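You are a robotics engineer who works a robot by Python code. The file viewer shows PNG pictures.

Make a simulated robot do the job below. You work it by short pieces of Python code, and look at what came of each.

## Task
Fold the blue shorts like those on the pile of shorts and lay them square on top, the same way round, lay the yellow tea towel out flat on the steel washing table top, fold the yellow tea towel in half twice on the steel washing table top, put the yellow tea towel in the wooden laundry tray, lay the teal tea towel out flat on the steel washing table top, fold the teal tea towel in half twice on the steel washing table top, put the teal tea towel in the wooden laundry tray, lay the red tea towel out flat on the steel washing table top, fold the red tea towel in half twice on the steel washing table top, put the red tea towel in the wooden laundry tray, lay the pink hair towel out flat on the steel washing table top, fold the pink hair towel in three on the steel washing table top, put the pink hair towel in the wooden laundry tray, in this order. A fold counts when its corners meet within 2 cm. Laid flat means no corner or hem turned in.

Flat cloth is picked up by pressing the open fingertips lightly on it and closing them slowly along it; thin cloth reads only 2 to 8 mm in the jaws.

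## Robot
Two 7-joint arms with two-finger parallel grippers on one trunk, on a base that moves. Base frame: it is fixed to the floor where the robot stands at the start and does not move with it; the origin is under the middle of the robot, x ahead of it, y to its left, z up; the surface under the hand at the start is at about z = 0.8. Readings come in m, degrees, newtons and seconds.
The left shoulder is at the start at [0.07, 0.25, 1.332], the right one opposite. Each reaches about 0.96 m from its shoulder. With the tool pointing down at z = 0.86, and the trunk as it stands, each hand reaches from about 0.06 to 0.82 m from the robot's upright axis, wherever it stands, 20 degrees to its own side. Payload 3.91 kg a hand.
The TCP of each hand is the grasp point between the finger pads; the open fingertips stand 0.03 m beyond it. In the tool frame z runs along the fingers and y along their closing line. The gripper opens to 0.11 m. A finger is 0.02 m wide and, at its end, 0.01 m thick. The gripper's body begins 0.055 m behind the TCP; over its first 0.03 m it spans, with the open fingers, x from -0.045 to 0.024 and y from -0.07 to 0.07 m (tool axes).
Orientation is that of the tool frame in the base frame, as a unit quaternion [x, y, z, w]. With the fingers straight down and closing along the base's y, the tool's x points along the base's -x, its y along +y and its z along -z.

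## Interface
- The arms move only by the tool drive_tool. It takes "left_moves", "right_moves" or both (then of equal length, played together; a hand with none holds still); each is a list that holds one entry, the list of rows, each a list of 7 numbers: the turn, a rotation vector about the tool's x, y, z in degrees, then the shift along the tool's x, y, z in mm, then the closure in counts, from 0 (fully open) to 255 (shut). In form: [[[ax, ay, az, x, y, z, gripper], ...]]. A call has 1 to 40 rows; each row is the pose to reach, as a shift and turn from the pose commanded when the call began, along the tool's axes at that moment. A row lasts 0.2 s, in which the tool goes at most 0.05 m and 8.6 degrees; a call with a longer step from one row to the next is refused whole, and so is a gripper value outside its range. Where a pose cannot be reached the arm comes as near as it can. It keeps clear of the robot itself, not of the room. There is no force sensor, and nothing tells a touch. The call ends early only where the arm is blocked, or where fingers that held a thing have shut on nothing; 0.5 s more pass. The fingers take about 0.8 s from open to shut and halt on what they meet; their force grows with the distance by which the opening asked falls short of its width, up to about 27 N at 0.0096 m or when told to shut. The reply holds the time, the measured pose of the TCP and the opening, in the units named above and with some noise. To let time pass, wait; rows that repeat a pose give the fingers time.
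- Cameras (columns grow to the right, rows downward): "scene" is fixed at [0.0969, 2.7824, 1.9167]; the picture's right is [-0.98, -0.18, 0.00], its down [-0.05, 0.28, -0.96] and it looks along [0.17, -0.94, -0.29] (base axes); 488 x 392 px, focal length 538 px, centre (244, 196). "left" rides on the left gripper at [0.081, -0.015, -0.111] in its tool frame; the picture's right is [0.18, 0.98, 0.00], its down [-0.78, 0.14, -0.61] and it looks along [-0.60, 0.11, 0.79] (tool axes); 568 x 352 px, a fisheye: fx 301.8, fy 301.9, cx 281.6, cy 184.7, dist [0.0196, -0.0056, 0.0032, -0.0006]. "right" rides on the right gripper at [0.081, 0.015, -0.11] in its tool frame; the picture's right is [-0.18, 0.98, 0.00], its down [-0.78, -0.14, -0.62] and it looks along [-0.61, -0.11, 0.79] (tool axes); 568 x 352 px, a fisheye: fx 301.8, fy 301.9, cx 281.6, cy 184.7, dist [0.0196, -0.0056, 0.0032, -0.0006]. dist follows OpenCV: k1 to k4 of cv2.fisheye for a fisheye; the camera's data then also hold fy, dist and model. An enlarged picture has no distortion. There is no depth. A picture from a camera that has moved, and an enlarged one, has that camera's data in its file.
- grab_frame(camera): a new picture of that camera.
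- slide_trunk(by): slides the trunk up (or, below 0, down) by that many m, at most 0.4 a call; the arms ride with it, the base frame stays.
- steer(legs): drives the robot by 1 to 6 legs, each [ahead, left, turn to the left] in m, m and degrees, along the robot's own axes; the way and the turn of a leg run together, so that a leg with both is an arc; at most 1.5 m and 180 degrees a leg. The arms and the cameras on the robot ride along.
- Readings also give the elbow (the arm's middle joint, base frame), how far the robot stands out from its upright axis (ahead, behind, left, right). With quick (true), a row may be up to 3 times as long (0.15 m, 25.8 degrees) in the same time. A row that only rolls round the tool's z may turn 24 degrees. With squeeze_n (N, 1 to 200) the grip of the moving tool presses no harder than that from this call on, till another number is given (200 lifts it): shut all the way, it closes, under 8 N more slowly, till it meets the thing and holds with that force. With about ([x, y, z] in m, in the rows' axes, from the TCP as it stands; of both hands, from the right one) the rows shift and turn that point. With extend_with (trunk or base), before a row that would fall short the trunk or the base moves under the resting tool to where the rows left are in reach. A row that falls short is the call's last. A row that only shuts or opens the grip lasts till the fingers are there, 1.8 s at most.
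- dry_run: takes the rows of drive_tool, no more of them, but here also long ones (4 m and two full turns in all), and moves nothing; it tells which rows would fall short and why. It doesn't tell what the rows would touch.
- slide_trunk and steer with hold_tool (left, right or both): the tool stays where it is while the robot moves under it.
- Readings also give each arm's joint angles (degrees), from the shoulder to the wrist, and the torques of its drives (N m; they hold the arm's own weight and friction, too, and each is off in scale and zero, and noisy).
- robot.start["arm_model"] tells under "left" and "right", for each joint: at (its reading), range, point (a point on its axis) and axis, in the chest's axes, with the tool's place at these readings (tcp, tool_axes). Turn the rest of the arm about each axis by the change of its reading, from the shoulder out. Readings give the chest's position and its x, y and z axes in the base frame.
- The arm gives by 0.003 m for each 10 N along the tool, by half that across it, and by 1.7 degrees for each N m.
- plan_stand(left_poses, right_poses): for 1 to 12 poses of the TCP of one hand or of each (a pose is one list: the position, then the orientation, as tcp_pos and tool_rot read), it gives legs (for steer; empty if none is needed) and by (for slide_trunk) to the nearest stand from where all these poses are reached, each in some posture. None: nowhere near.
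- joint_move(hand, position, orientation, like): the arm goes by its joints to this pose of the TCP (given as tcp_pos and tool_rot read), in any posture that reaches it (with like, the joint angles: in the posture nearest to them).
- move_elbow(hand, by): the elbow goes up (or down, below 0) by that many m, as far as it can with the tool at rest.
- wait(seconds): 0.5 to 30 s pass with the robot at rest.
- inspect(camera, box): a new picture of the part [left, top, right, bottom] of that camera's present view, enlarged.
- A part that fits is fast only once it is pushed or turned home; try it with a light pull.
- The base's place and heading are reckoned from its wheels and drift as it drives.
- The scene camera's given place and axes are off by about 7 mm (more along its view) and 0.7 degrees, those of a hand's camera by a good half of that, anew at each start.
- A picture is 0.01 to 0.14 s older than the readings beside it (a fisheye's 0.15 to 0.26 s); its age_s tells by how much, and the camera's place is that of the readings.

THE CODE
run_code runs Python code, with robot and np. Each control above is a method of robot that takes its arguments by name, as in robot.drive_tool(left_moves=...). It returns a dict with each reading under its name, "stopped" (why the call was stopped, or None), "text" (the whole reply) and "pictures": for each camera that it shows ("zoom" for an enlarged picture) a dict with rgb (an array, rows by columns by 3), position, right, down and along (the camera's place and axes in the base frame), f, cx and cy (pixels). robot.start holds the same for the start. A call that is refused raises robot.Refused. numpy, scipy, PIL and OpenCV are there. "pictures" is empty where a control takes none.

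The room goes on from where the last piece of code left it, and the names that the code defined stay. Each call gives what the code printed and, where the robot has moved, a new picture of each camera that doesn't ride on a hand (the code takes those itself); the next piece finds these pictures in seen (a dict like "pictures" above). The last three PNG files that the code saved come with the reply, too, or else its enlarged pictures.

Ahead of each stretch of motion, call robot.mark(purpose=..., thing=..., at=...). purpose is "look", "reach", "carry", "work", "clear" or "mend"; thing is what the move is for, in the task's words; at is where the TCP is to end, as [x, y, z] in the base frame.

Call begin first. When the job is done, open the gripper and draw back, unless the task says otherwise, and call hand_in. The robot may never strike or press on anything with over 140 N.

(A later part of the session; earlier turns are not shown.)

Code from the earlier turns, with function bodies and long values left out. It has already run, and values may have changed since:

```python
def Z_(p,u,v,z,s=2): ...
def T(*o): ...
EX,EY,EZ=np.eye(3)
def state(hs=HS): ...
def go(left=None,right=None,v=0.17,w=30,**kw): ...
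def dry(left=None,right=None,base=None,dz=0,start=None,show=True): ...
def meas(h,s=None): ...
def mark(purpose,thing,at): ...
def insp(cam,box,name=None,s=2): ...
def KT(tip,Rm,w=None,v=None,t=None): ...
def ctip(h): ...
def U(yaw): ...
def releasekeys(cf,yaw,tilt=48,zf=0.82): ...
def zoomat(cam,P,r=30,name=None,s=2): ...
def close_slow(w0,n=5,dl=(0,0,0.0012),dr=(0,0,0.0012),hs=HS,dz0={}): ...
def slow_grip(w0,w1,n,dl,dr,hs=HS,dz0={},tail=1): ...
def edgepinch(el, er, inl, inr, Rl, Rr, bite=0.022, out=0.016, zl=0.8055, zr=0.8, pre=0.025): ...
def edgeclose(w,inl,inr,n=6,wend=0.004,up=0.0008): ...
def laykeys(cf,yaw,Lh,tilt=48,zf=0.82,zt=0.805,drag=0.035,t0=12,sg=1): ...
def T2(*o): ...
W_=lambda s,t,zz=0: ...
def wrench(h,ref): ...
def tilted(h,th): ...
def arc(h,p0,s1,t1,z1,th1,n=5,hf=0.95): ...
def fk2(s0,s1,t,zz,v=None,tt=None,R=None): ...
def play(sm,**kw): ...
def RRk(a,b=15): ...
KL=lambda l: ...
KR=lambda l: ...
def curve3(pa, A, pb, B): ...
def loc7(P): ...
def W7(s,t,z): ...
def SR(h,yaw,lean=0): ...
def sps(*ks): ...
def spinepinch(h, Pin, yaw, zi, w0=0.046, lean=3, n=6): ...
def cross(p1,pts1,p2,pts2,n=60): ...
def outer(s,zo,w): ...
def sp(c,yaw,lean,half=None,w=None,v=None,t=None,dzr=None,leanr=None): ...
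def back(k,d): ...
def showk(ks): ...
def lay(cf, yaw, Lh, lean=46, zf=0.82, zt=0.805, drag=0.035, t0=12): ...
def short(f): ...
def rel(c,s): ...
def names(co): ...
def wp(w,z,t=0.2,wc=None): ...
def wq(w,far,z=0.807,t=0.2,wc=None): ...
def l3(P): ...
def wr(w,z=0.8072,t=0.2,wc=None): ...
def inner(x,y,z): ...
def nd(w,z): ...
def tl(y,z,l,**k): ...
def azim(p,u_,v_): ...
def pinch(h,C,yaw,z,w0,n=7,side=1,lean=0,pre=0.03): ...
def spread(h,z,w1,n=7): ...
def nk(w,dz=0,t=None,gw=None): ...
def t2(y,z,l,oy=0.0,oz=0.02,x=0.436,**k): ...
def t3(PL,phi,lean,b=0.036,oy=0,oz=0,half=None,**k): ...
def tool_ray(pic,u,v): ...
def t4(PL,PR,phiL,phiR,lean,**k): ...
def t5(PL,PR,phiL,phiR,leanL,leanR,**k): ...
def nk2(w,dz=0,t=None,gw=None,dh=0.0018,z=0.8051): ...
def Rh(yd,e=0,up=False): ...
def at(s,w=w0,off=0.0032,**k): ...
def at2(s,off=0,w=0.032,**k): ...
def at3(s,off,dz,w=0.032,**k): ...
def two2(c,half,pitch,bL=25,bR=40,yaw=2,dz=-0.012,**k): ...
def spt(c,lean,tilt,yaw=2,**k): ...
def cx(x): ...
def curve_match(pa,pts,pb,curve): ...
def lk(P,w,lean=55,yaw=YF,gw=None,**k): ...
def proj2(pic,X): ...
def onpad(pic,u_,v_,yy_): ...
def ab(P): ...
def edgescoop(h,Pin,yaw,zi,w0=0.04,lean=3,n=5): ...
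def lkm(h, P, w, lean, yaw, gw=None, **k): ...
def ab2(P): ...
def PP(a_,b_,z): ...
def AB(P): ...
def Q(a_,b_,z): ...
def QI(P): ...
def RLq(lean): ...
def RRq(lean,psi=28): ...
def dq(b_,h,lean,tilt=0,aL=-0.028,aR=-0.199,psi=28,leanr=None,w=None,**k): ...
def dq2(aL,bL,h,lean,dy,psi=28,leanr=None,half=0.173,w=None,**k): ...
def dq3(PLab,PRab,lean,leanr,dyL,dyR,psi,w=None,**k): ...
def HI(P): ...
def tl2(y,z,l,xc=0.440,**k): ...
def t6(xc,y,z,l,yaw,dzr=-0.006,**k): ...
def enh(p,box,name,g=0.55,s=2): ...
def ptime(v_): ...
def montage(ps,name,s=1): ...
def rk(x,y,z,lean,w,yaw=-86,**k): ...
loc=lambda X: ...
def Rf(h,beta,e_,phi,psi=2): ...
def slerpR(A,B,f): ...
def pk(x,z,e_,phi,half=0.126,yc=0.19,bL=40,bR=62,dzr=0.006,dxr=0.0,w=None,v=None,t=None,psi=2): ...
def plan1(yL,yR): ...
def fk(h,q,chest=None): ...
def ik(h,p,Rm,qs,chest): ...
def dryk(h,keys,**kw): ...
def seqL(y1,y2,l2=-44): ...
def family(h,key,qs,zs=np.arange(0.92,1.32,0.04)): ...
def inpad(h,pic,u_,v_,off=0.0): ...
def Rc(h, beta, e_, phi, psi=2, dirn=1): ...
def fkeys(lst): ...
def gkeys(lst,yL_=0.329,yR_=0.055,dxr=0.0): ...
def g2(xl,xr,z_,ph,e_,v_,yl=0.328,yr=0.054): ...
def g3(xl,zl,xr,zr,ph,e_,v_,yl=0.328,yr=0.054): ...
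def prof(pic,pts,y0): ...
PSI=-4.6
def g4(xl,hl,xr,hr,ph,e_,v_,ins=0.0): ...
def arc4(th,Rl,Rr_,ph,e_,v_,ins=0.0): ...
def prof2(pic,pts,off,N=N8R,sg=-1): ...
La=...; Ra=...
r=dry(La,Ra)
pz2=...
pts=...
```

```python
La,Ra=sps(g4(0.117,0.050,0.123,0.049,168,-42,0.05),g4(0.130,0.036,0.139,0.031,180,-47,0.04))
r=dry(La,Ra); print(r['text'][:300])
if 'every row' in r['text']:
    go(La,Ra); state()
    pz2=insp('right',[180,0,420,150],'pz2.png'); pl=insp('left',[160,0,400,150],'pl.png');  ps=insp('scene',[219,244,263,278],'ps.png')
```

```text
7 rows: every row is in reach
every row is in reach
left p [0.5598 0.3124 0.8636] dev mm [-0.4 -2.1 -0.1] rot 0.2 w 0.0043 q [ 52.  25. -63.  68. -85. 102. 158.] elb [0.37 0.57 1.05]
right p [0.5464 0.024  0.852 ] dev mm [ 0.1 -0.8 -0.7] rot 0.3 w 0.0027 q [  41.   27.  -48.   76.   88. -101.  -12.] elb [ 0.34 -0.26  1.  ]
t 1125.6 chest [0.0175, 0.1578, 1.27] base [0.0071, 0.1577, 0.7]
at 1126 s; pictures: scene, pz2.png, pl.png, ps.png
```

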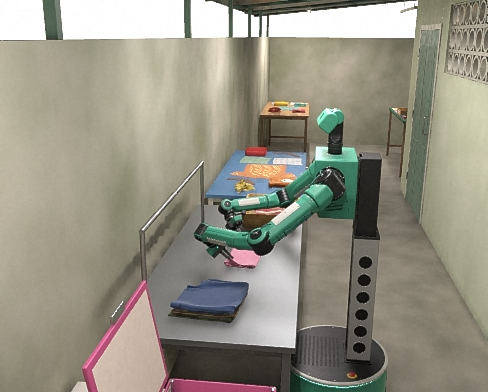

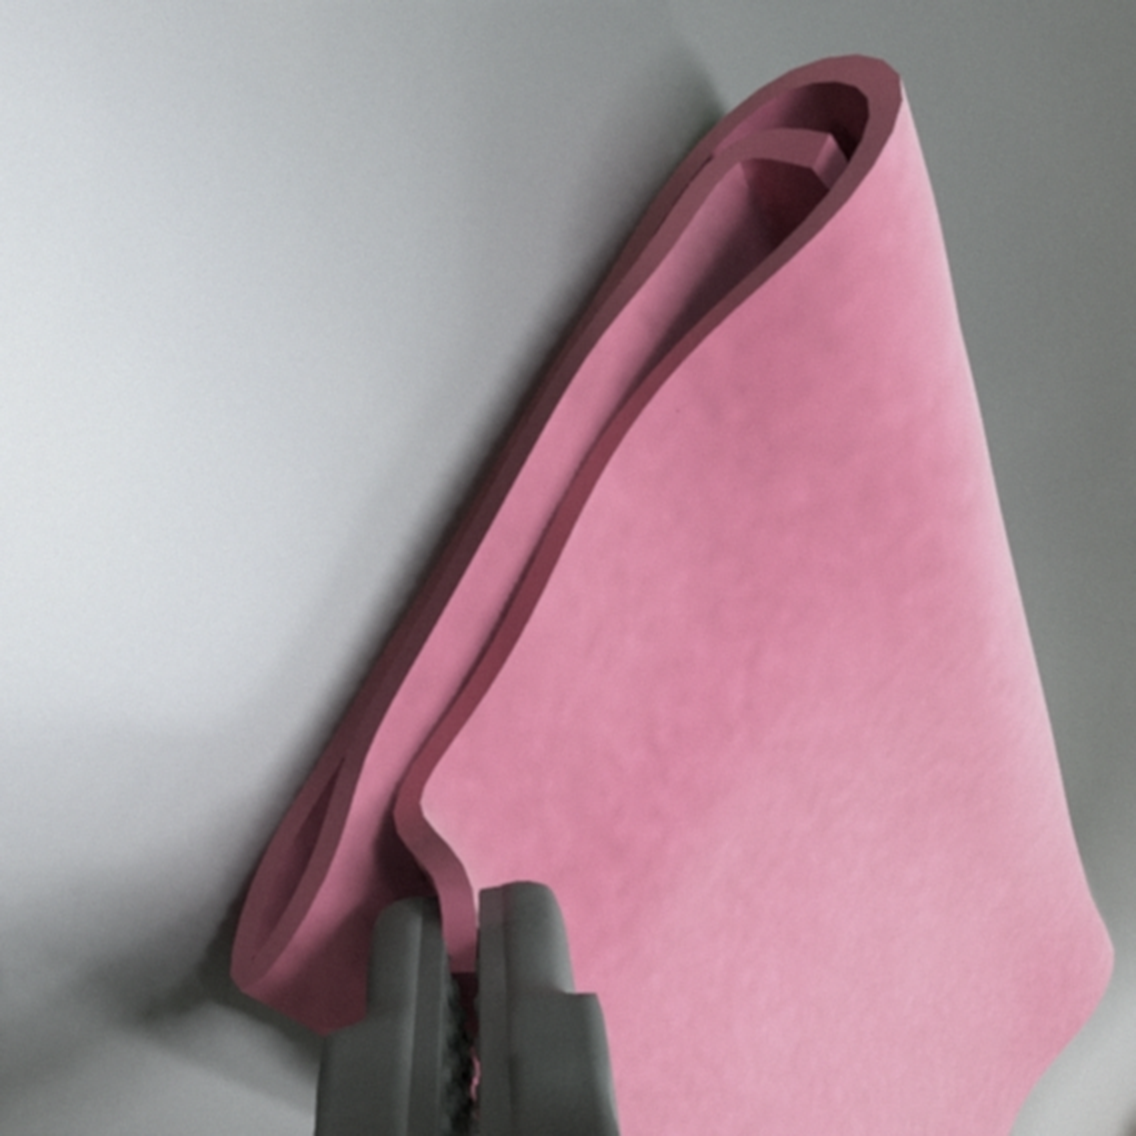

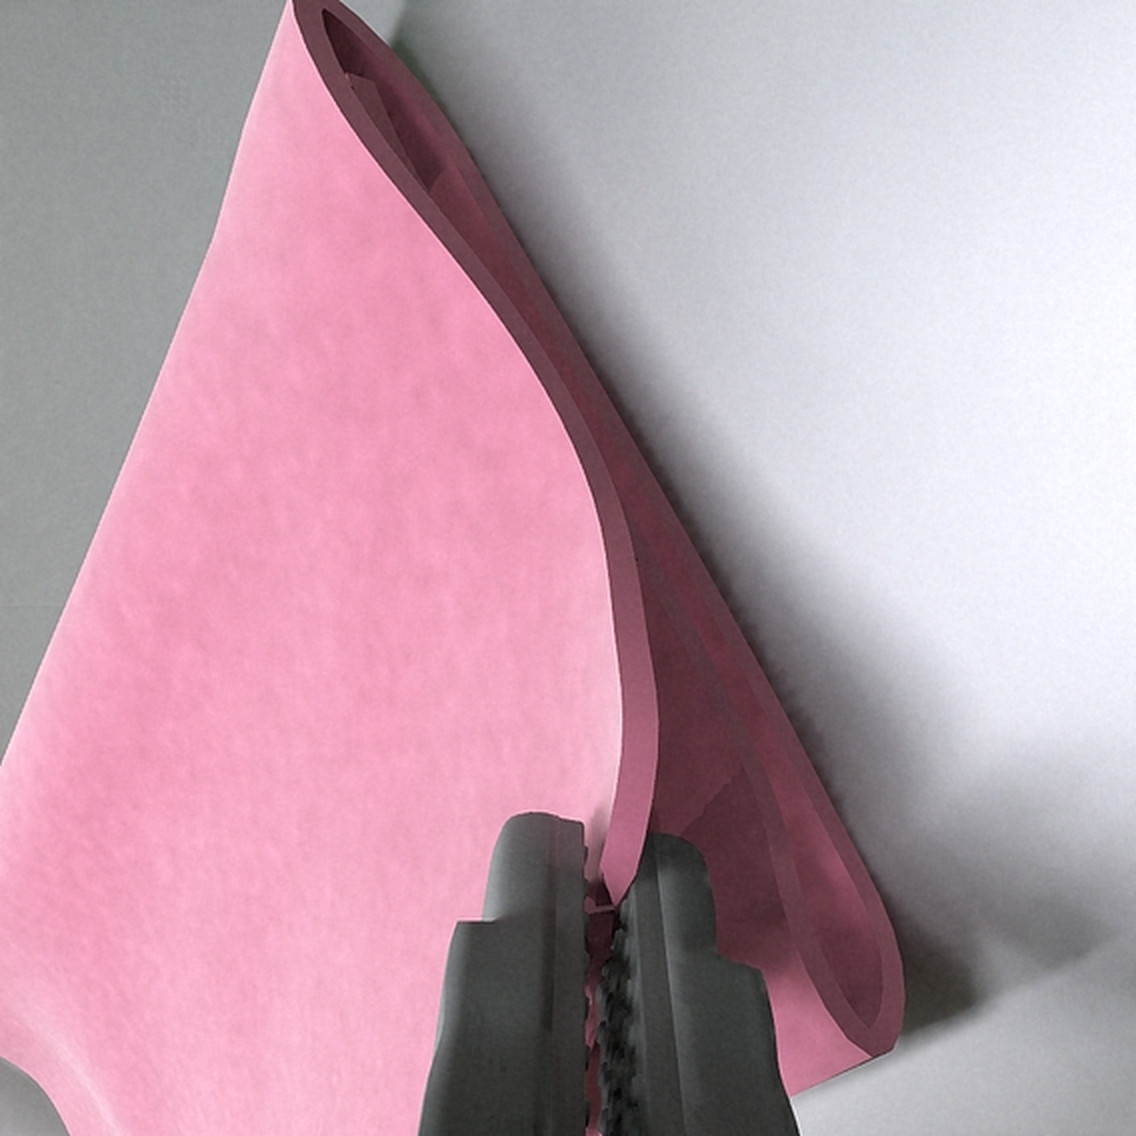

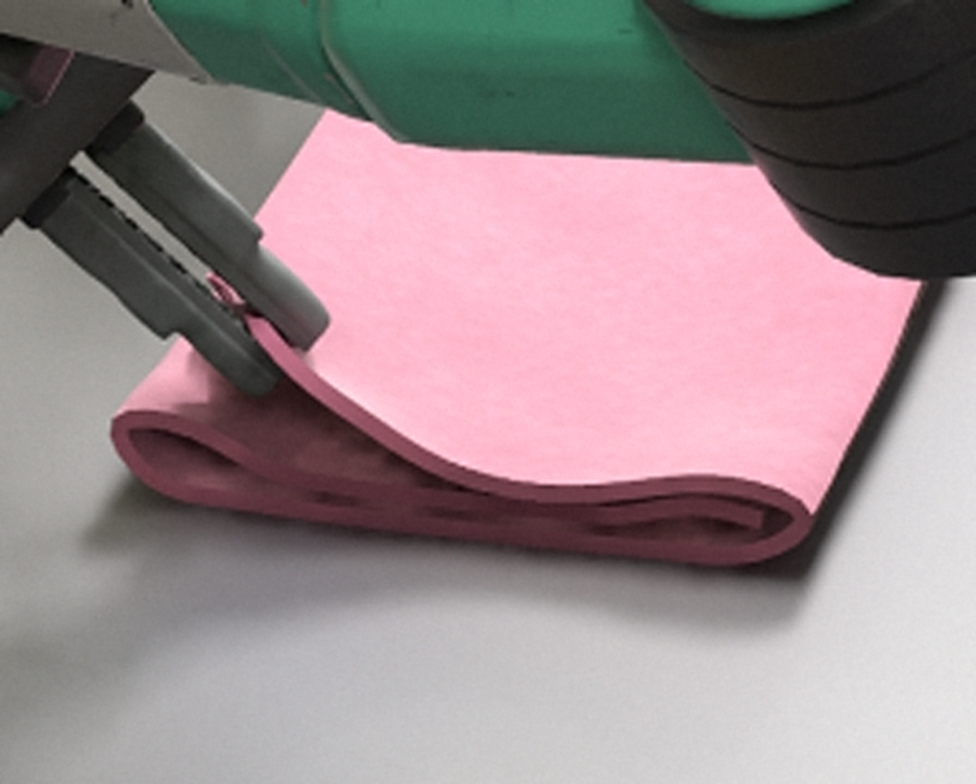

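```python
def relkeys(h,s_):
    Rm=Rc(h,35,-47,180,psi=PSI,dirn=-1); P=ctip(h)
    n_=Rm[:,1]*np.sign(Rm[2,1]); away=-Rm[:,2].copy(); away[2]=0; away/=np.linalg.norm(away)
    return [KT(P+n_*0.003,Rm,w=0.012,t=0.2),KT(P+n_*0.006,Rm,w=0.018,t=0.4),KT(P+n_*0.008+away*0.012,Rm,w=0.022,t=0.4),KT(P+n_*0.008+away*0.036+EZ*0.002,Rm,w=0.024,t=0.6),KT(P+n_*0.008+away*0.05+EZ*0.035,Rm,w=0.03,t=0.6)]
La=relkeys('left',1); Ra=relkeys('right',-1)
r=dry(La,Ra); print(r['text'][:300])
if 'every row' in r['text']:
    mark('clear','pink hair towel',[0.6,0.0,0.89])
    go(La,Ra); state()
    pz2=insp('right',[170,0,410,170],'pz2.png'); pl=insp('left',[160,0,400,170],'pl.png');  ps=insp('scene',[219,244,263,278],'ps.png')
```

```text
11 rows: every row is in reach
every row is in reach
left p [0.5979 0.3354 0.904 ] dev mm [-0.4 -1.4 -0.2] rot 0.3 w 0.0312 q [ 62.  26. -71.  62. -77. 103. 154.] elb [0.4  0.57 1.1 ]
right p [ 0.5811 -0.0047  0.8923] dev mm [ 0.7 -1.4 -0.9] rot 0.3 w 0.0308 q [  48.   29.  -51.   72.   93. -104.  -14.] elb [ 0.36 -0.27  1.04]
t 1128.4 chest [0.0175, 0.1579, 1.2704] base [0.0071, 0.1577, 0.7]
at 1128 s; pictures: scene, pz2.png, pl.png, ps.png
```

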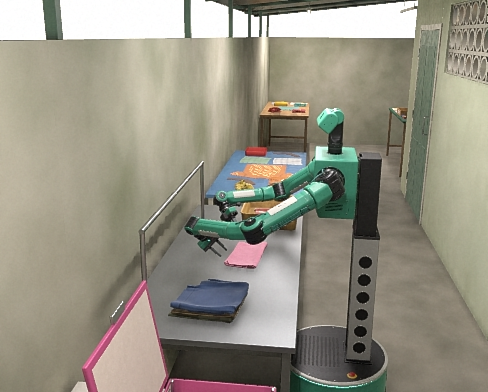

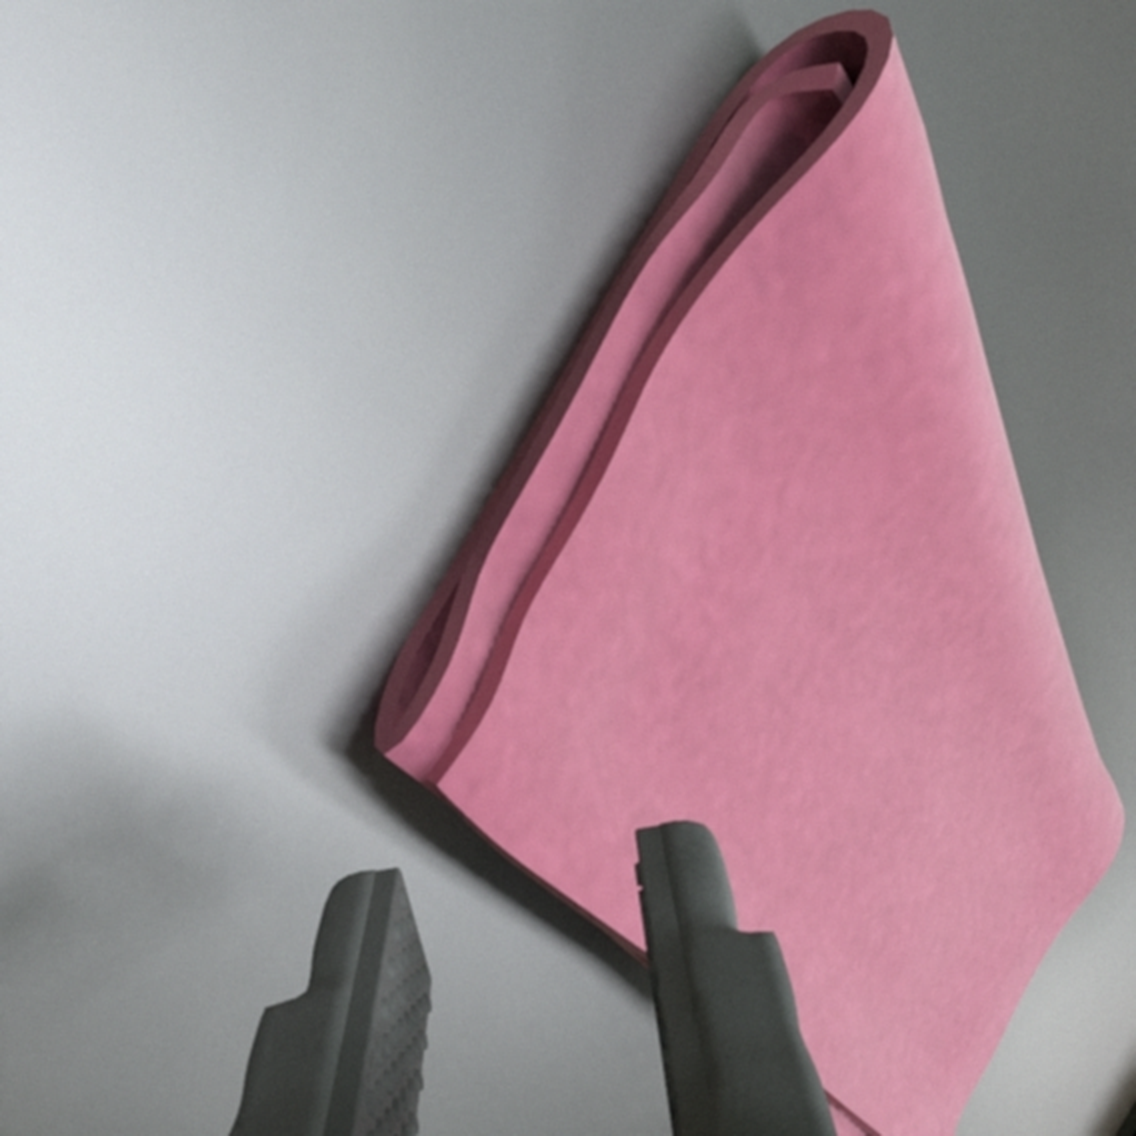

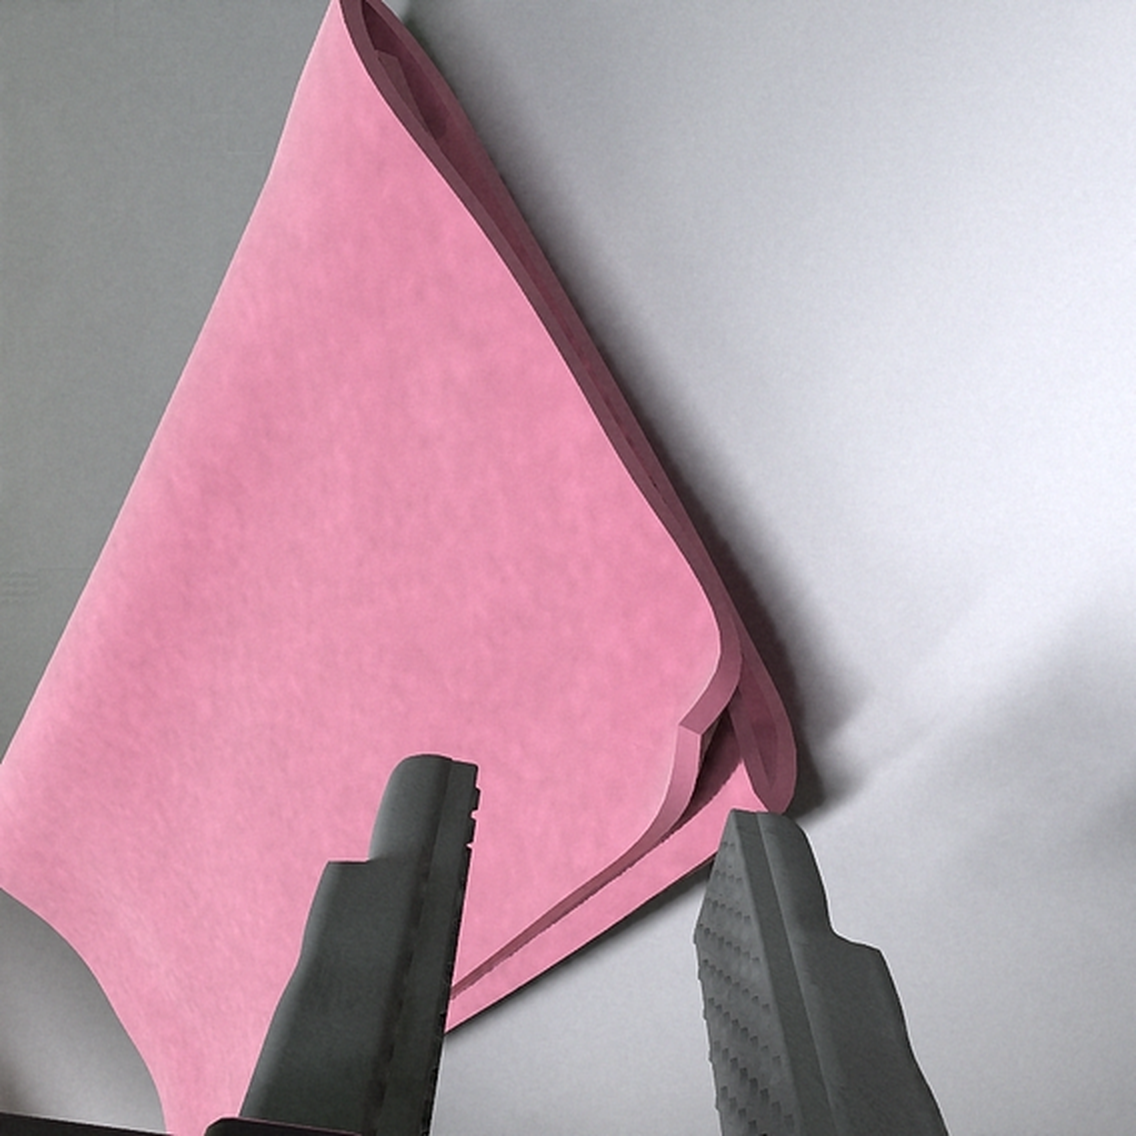

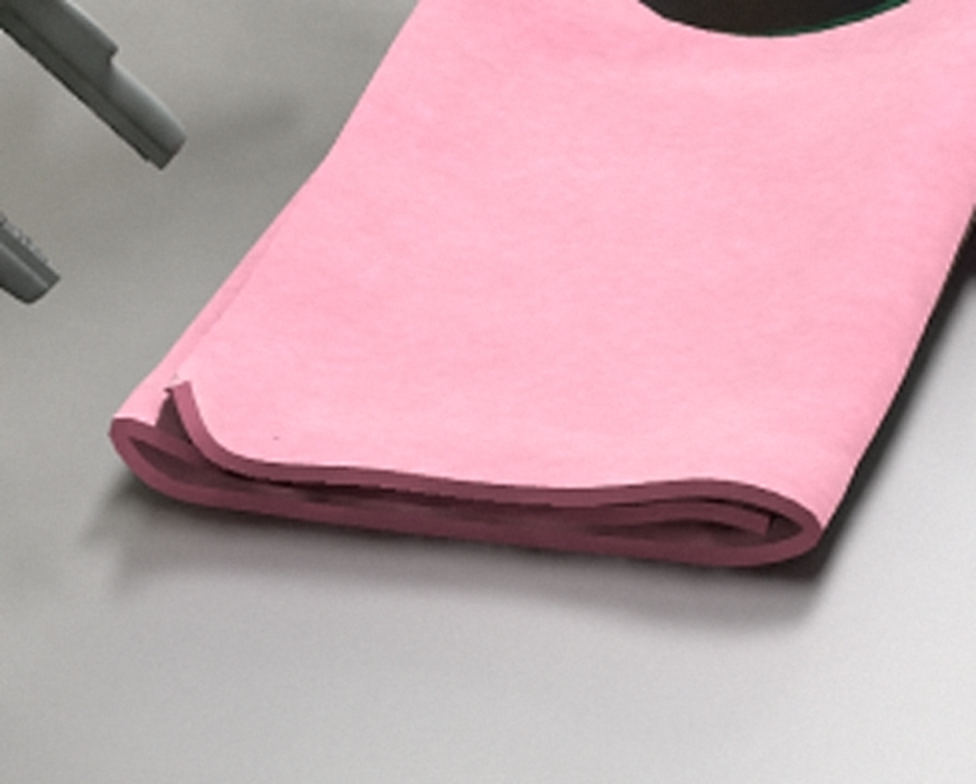

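```python
pA=insp('left',[285,105,365,185],'pA.png'); pB=insp('right',[225,80,305,160],'pB.png'); pS=insp('scene',[220,256,236,270],'pS.png')
```

```text
at 1128 s; pictures: pA.png, pB.png, pS.png
```

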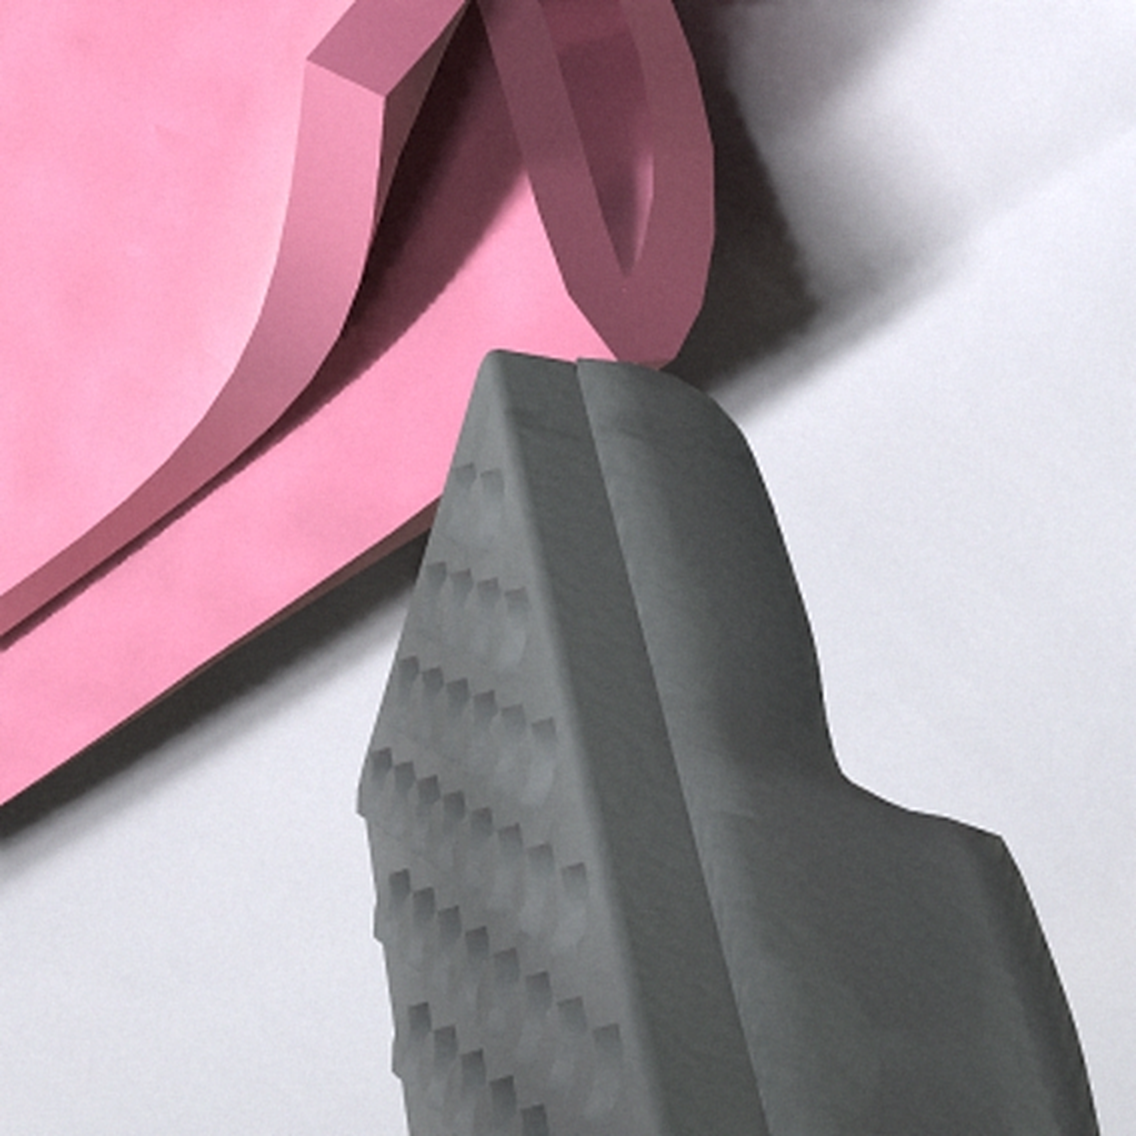

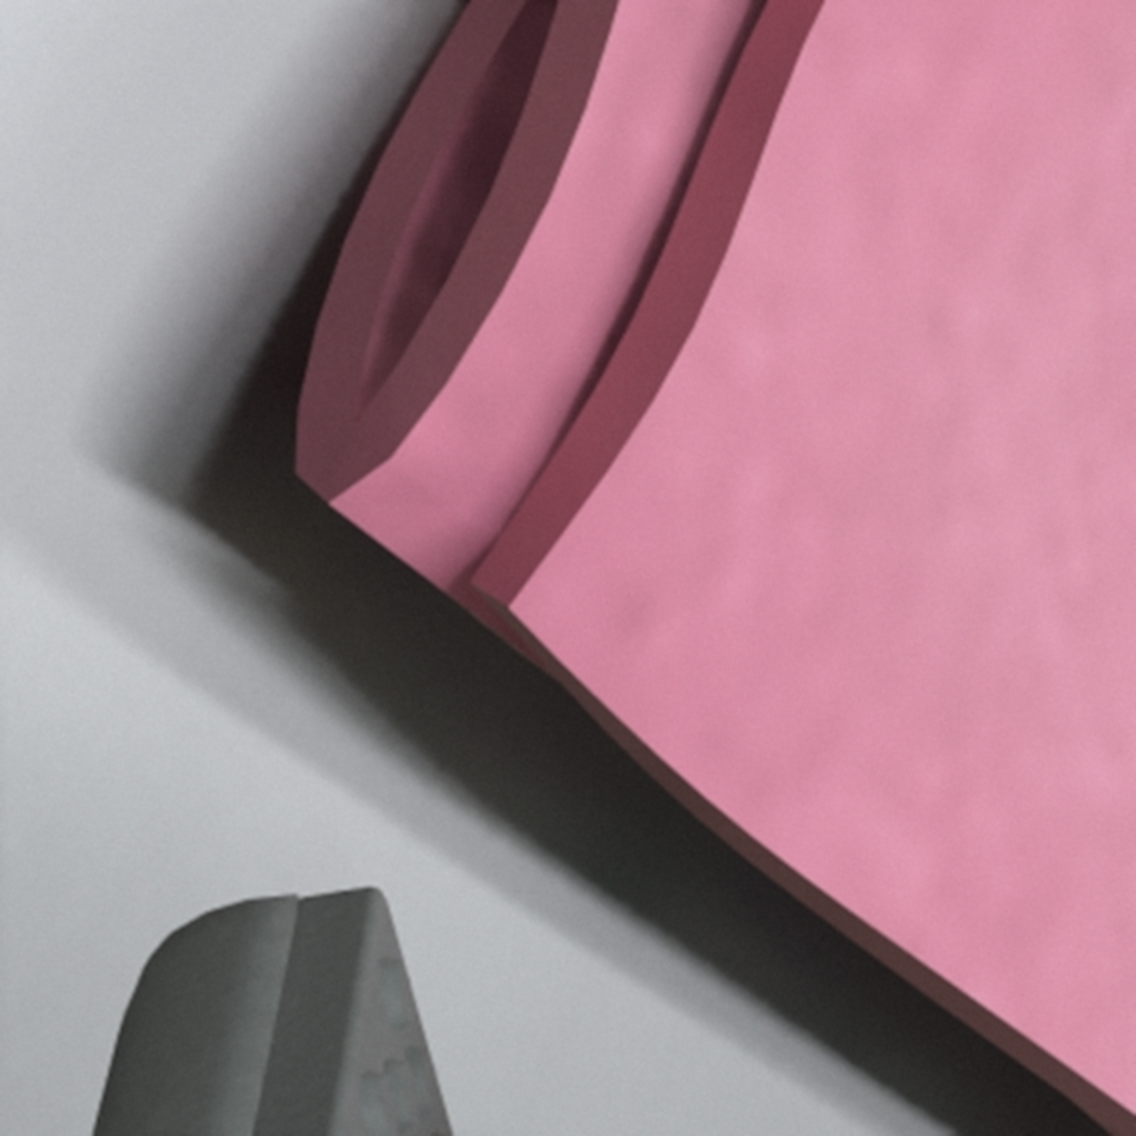

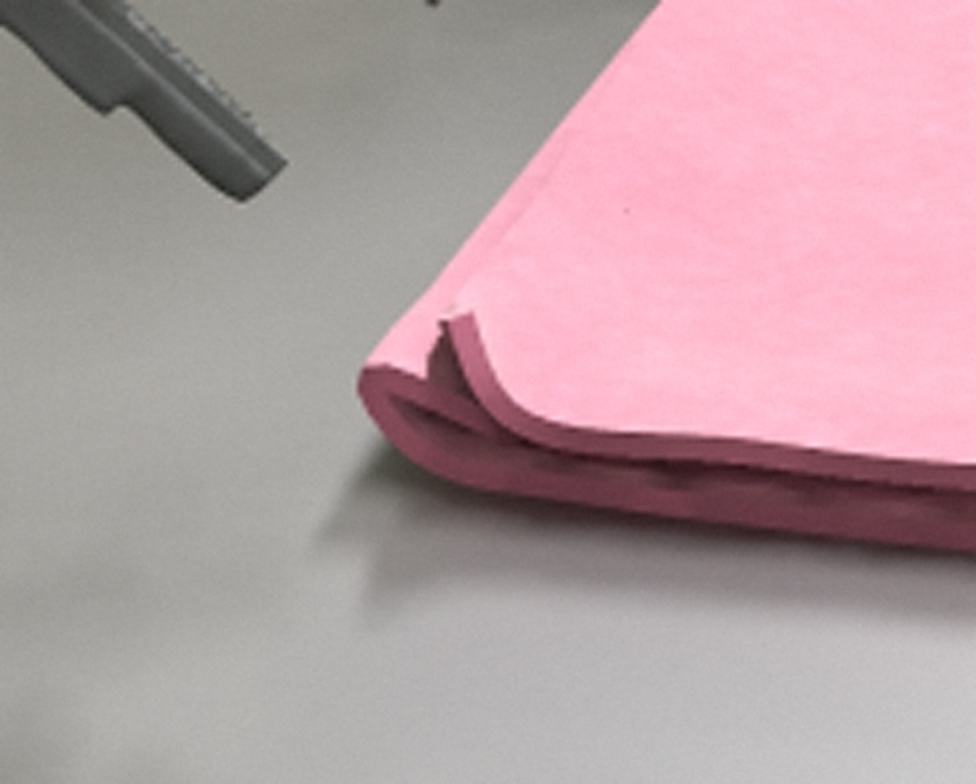

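```python
a_,ea=T((pA,346,79),(pS,459,317)); b_,eb=T((pA,640,330),(pS,372,382))
print(a_,ea,b_,eb,'diff',(a_-b_).round(4),np.linalg.norm(a_-b_))
# with the left camera only
print('apex',[Z_(pA,640,330,z_).round(4) for z_ in (0.818,0.822,0.826)])
print('tip',[Z_(pA,346,79,z_).round(4) for z_ in (0.830,0.834,0.838)])
print('hem',[Z_(pA,a,b,0.828).round(4) for a,b in [(230,425),(10,610)]],'fold',[Z_(pA,a,b,0.822).round(4) for a,b in [(440,495),(10,795)]])
print('right: apex',Z_(pB,335,462,0.814).round(4),'corner',Z_(pB,490,592,0.820).round(4),Z_(pB,490,592,0.824).round(4))
print('left edge',[Z_(pl,a,b,0.820).round(4) for a,b in [(712,605),(640,490),(560,360)]])
```

```text
[0.5698 0.3191 0.8362] [0.0071, 0.0071] [0.5849 0.3131 0.8204] [0.0068, 0.0068] diff [-0.0151  0.0061  0.0157] 0.02263433276783598
apex [array([0.5781, 0.3069, 0.818 ]), array([0.5789, 0.3097, 0.822 ]), array([0.5797, 0.3125, 0.826 ])]
tip [array([0.5611, 0.3091, 0.83  ]), array([0.5624, 0.312 , 0.834 ]), array([0.5638, 0.315 , 0.838 ])]
hem [array([0.5694, 0.2889, 0.828 ]), array([0.5683, 0.2675, 0.828 ])] fold [array([0.5785, 0.2934, 0.822 ]), array([0.575 , 0.2531, 0.822 ])]
right: apex [0.5493 0.016  0.814 ] corner [0.5515 0.024  0.82  ] [0.5521 0.0207 0.824 ]
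left edge [array([0.545 , 0.3199, 0.82  ]), array([0.5211, 0.3207, 0.82  ]), array([0.4937, 0.3219, 0.82  ])]
at 1128 s; pictures: none, as the robot has not moved
```

```python
pA0=insp('left',[285,85,365,165],'pA0.png')
Cl=np.array([0.5615,0.312,0.8265]); Rp=SR('left',31,-14)
La=[KT(Cl+[0.012,0.007,0.040],SR('left',31,-26),w=0.026,v=0.08),KT(Cl+[0.005,0.003,0.022],Rp,w=0.022,v=0.06)]
dI=-U(35)
Lov=[KT(Cl+dI*0.005+EZ*0.014,SR('left',31,-20),v=0.06),KT(Cl+dI*0.028+EZ*0.035,SR('left',31,-32),v=0.08),KT(Cl+dI*0.058+EZ*0.041,SR('left',31,-42),v=0.08),KT(Cl+dI*0.08+EZ*0.034,SR('left',31,-46),v=0.06)]
r=dry(La+[KT(Cl,Rp)]+Lov,None); print(r['text'][:300])
if 'every row' in r['text']:
    mark('mend','pink hair towel',list(Cl+[0.006,0.004,0.03]))
    go(La,None); state()
    pA=insp('left',[225,55,345,175],'pA.png'); pS=insp('scene',[218,252,240,270],'pS.png')
```

```text
13 rows: every row is in reach
every row is in reach
left p [0.5732 0.3168 0.878 ] dev mm [ 0.4 -2.   0.4] rot 0.2 w 0.0211 q [  61.   32.  -78.   87. -100.   86.  172.] elb [0.38 0.61 1.11]
right p [ 0.5814 -0.0047  0.8921] dev mm [ 1.  -1.4 -1.1] rot 0.3 w 0.0308 q [  48.   29.  -51.   72.   93. -104.  -14.] elb [ 0.36 -0.27  1.04]
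t 1130.0 chest [0.0175, 0.1579, 1.2704] base [0.0071, 0.1577, 0.7]
at 1130 s; pictures: scene, pA0.png, pA.png, pS.png
```

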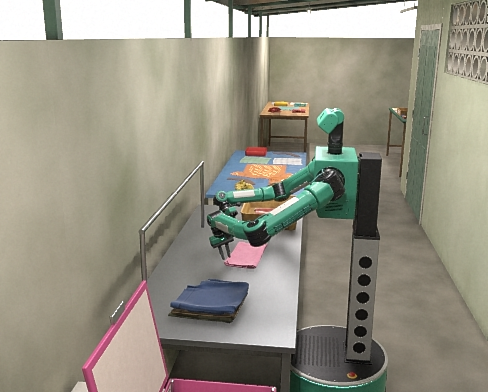

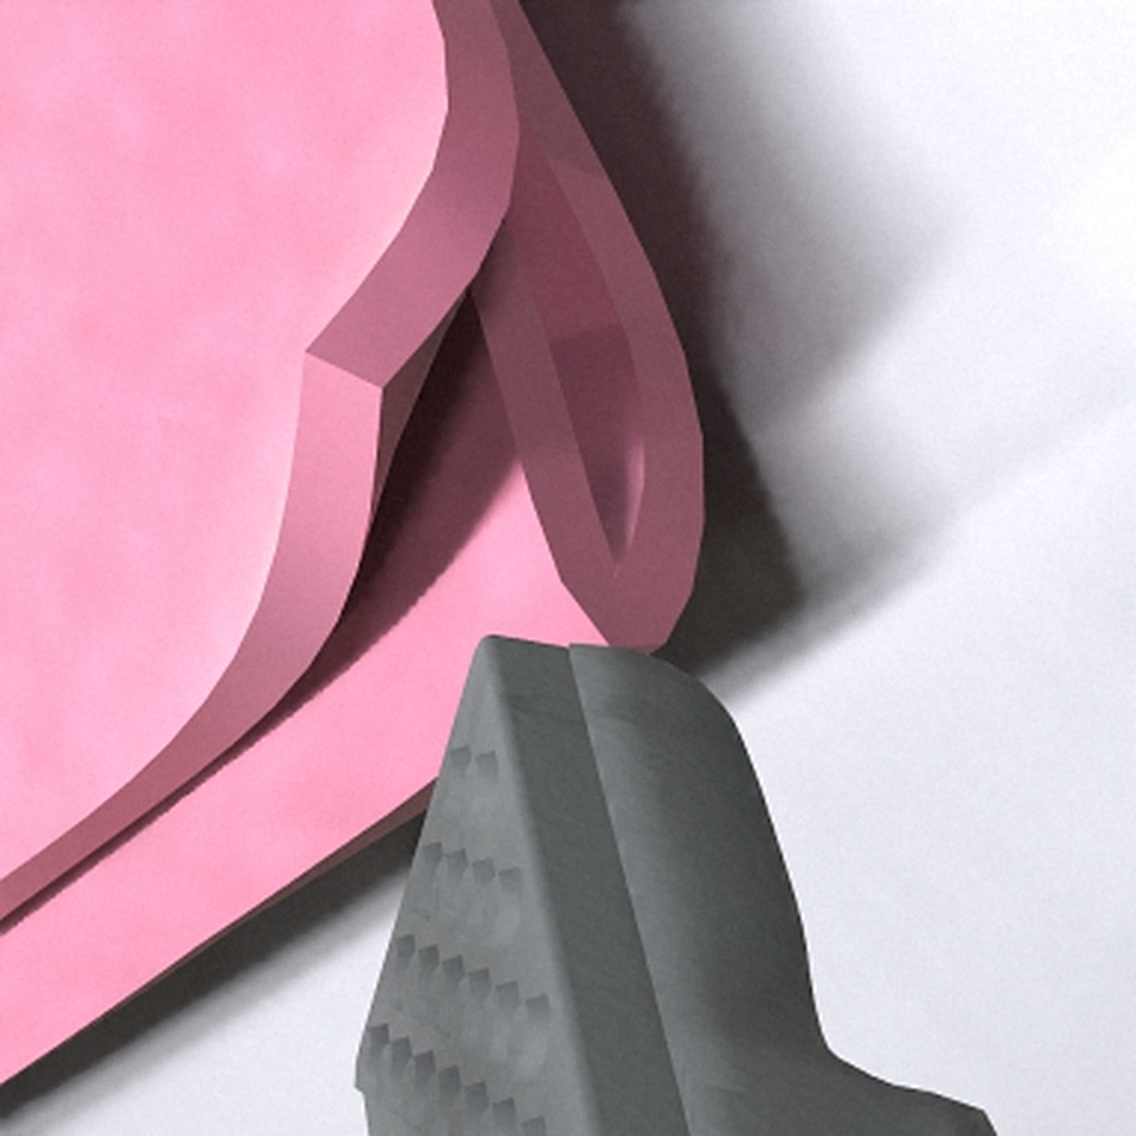

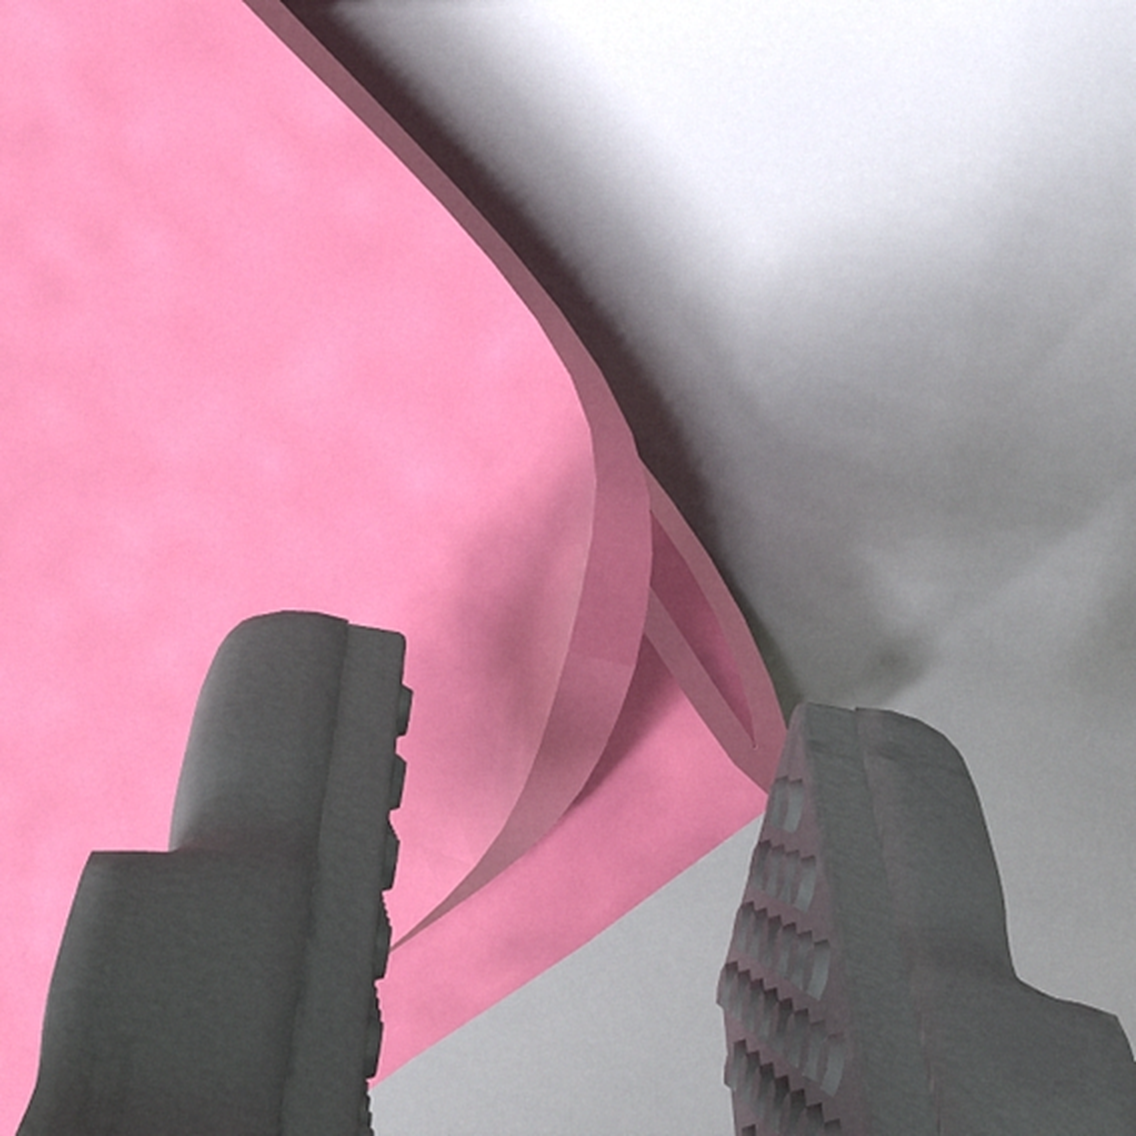

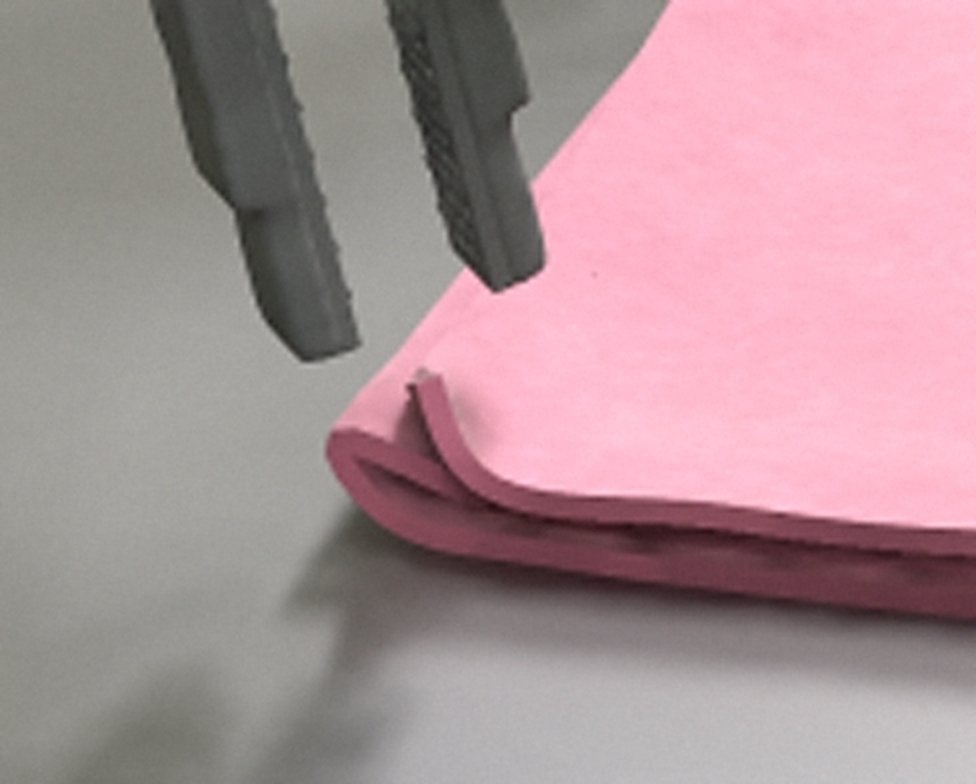

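```python
print('tip',T((pA0,305,352),(pA,568,655)),T((pA0,382,387),(pA,637,664)))
print('loop inner apex',T((pA0,615,576),(pA,755,746)))
print('edge bend',T((pA0,445,110),(pA,592,430)))
print('hem',[Z_(pA,a,b,0.826).round(4) for a,b in [(500,855),(395,948)]])
print(meas('left')[0] if isinstance(meas('left'),tuple) else meas('left'), ctip('left'))
```

```text
tip (array([0.5616, 0.3138, 0.8378]), [0.0003, 0.0003]) (array([0.5652, 0.3159, 0.8367]), [0.0005, 0.0005])
loop inner apex (array([0.5768, 0.311 , 0.8224]), [0.0004, 0.0004])
edge bend (array([0.554 , 0.3203, 0.826 ]), [0.0004, 0.0004])
hem [array([0.5694, 0.2936, 0.826 ]), array([0.5691, 0.282 , 0.826 ])]
[0.5732 0.3168 0.878 ] [0.5665 0.315  0.8485]
at 1130 s; pictures: none, as the robot has not moved
```

```python
Cl=np.array([0.5603,0.3122,0.8272]); Rp=SR('left',32,-10)
La=[KT(Cl+[0.0015,0.001,0.010],Rp,w=0.020,v=0.05),KT(Cl+[0,0,0.001],Rp,w=0.018,t=0.4),KT(Cl,Rp,w=0.011,t=0.2),KT(Cl,Rp,w=0.0,t=0.4),KT(Cl+[0,0,0.0005],Rp,w=0.0,t=0.2)]
r=dry(La,None); print(r['text'][:300])
if 'every row' in r['text']:
    go(La,None); state()
    pA=insp('left',[225,55,345,175],'pA.png'); pS=insp('scene',[218,252,240,270],'pS.png')
```

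```text
8 rows: every row is in reach
every row is in reach
left p [0.5653 0.3129 0.8575] dev mm [ 0.6 -2.1  0.3] rot 0.3 w 0.0023 q [  52.   30.  -67.   89. -113.   92.  172.] elb [0.36 0.6  1.06]
right p [ 0.5812 -0.0048  0.8922] dev mm [ 0.8 -1.5 -1. ] rot 0.3 w 0.0308 q [  48.   29.  -51.   72.   93. -104.  -14.] elb [ 0.36 -0.27  1.04]
t 1132.0 chest [0.0171, 0.1578, 1.2705] base [0.0071, 0.1577, 0.7]
at 1132 s; pictures: scene, pA.png, pS.png
```

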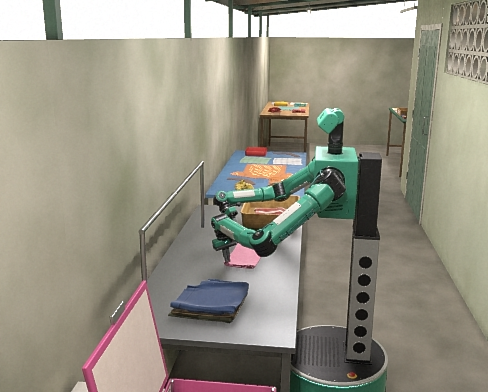

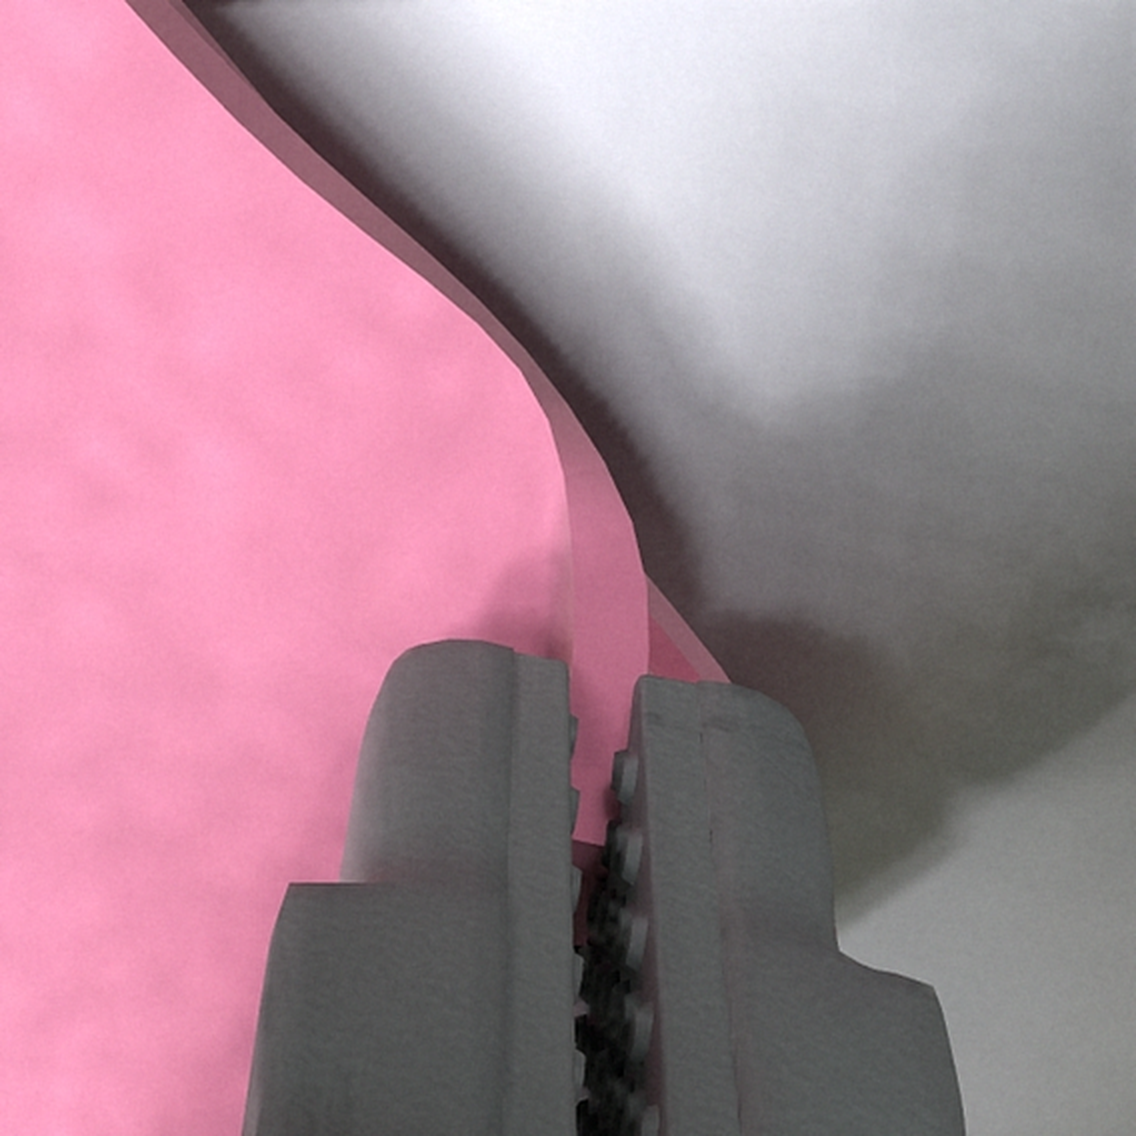

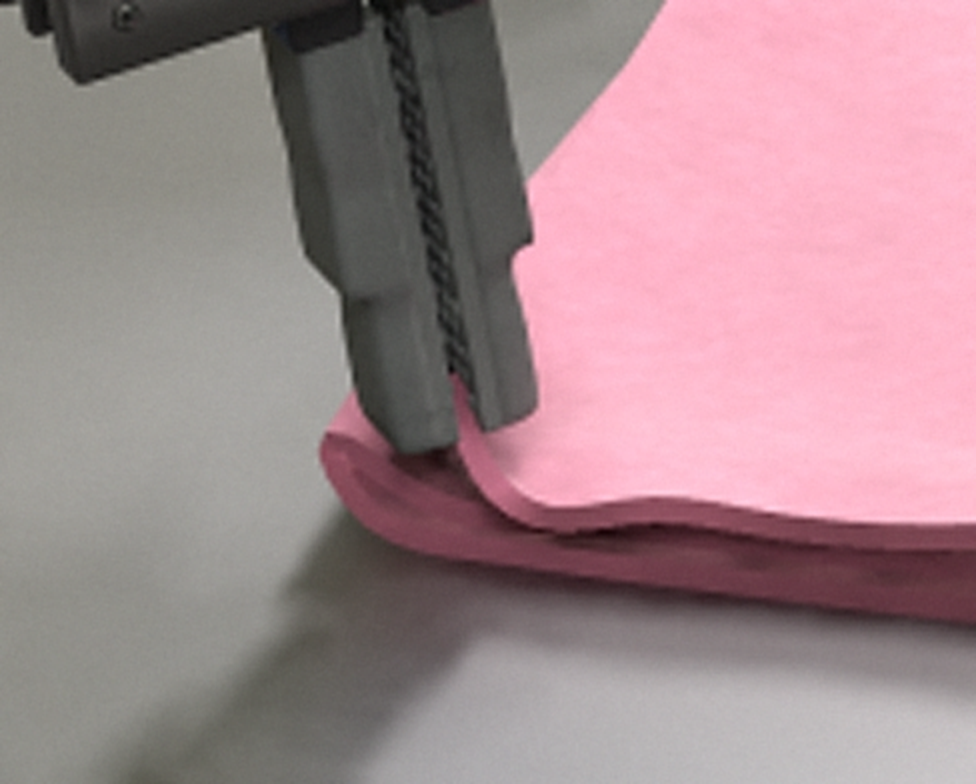

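```python
r=dry(Lov,None); print(r['text'][:300])
if 'every row' in r['text']:
    go(Lov,None); state()
    pA=insp('left',[205,20,385,200],'pA.png'); pS=insp('scene',[219,244,263,278],'pS.png')
```

```text
8 rows: every row is in reach
every row is in reach
left p [0.5148 0.2756 0.8809] dev mm [ 0.3 -1.6 -0.4] rot 0.5 w 0.0023 q [ 51.  27. -65.  79. -80.  99. 167.] elb [0.36 0.58 1.05]
right p [ 0.5811 -0.0048  0.8919] dev mm [ 0.7 -1.5 -1.3] rot 0.3 w 0.0308 q [  48.   29.  -51.   72.   93. -104.  -14.] elb [ 0.36 -0.27  1.04]
t 1134.1 chest [0.0173, 0.1577, 1.2696] base [0.0071, 0.1577, 0.7]
at 1134 s; pictures: scene, pA.png, pS.png
```

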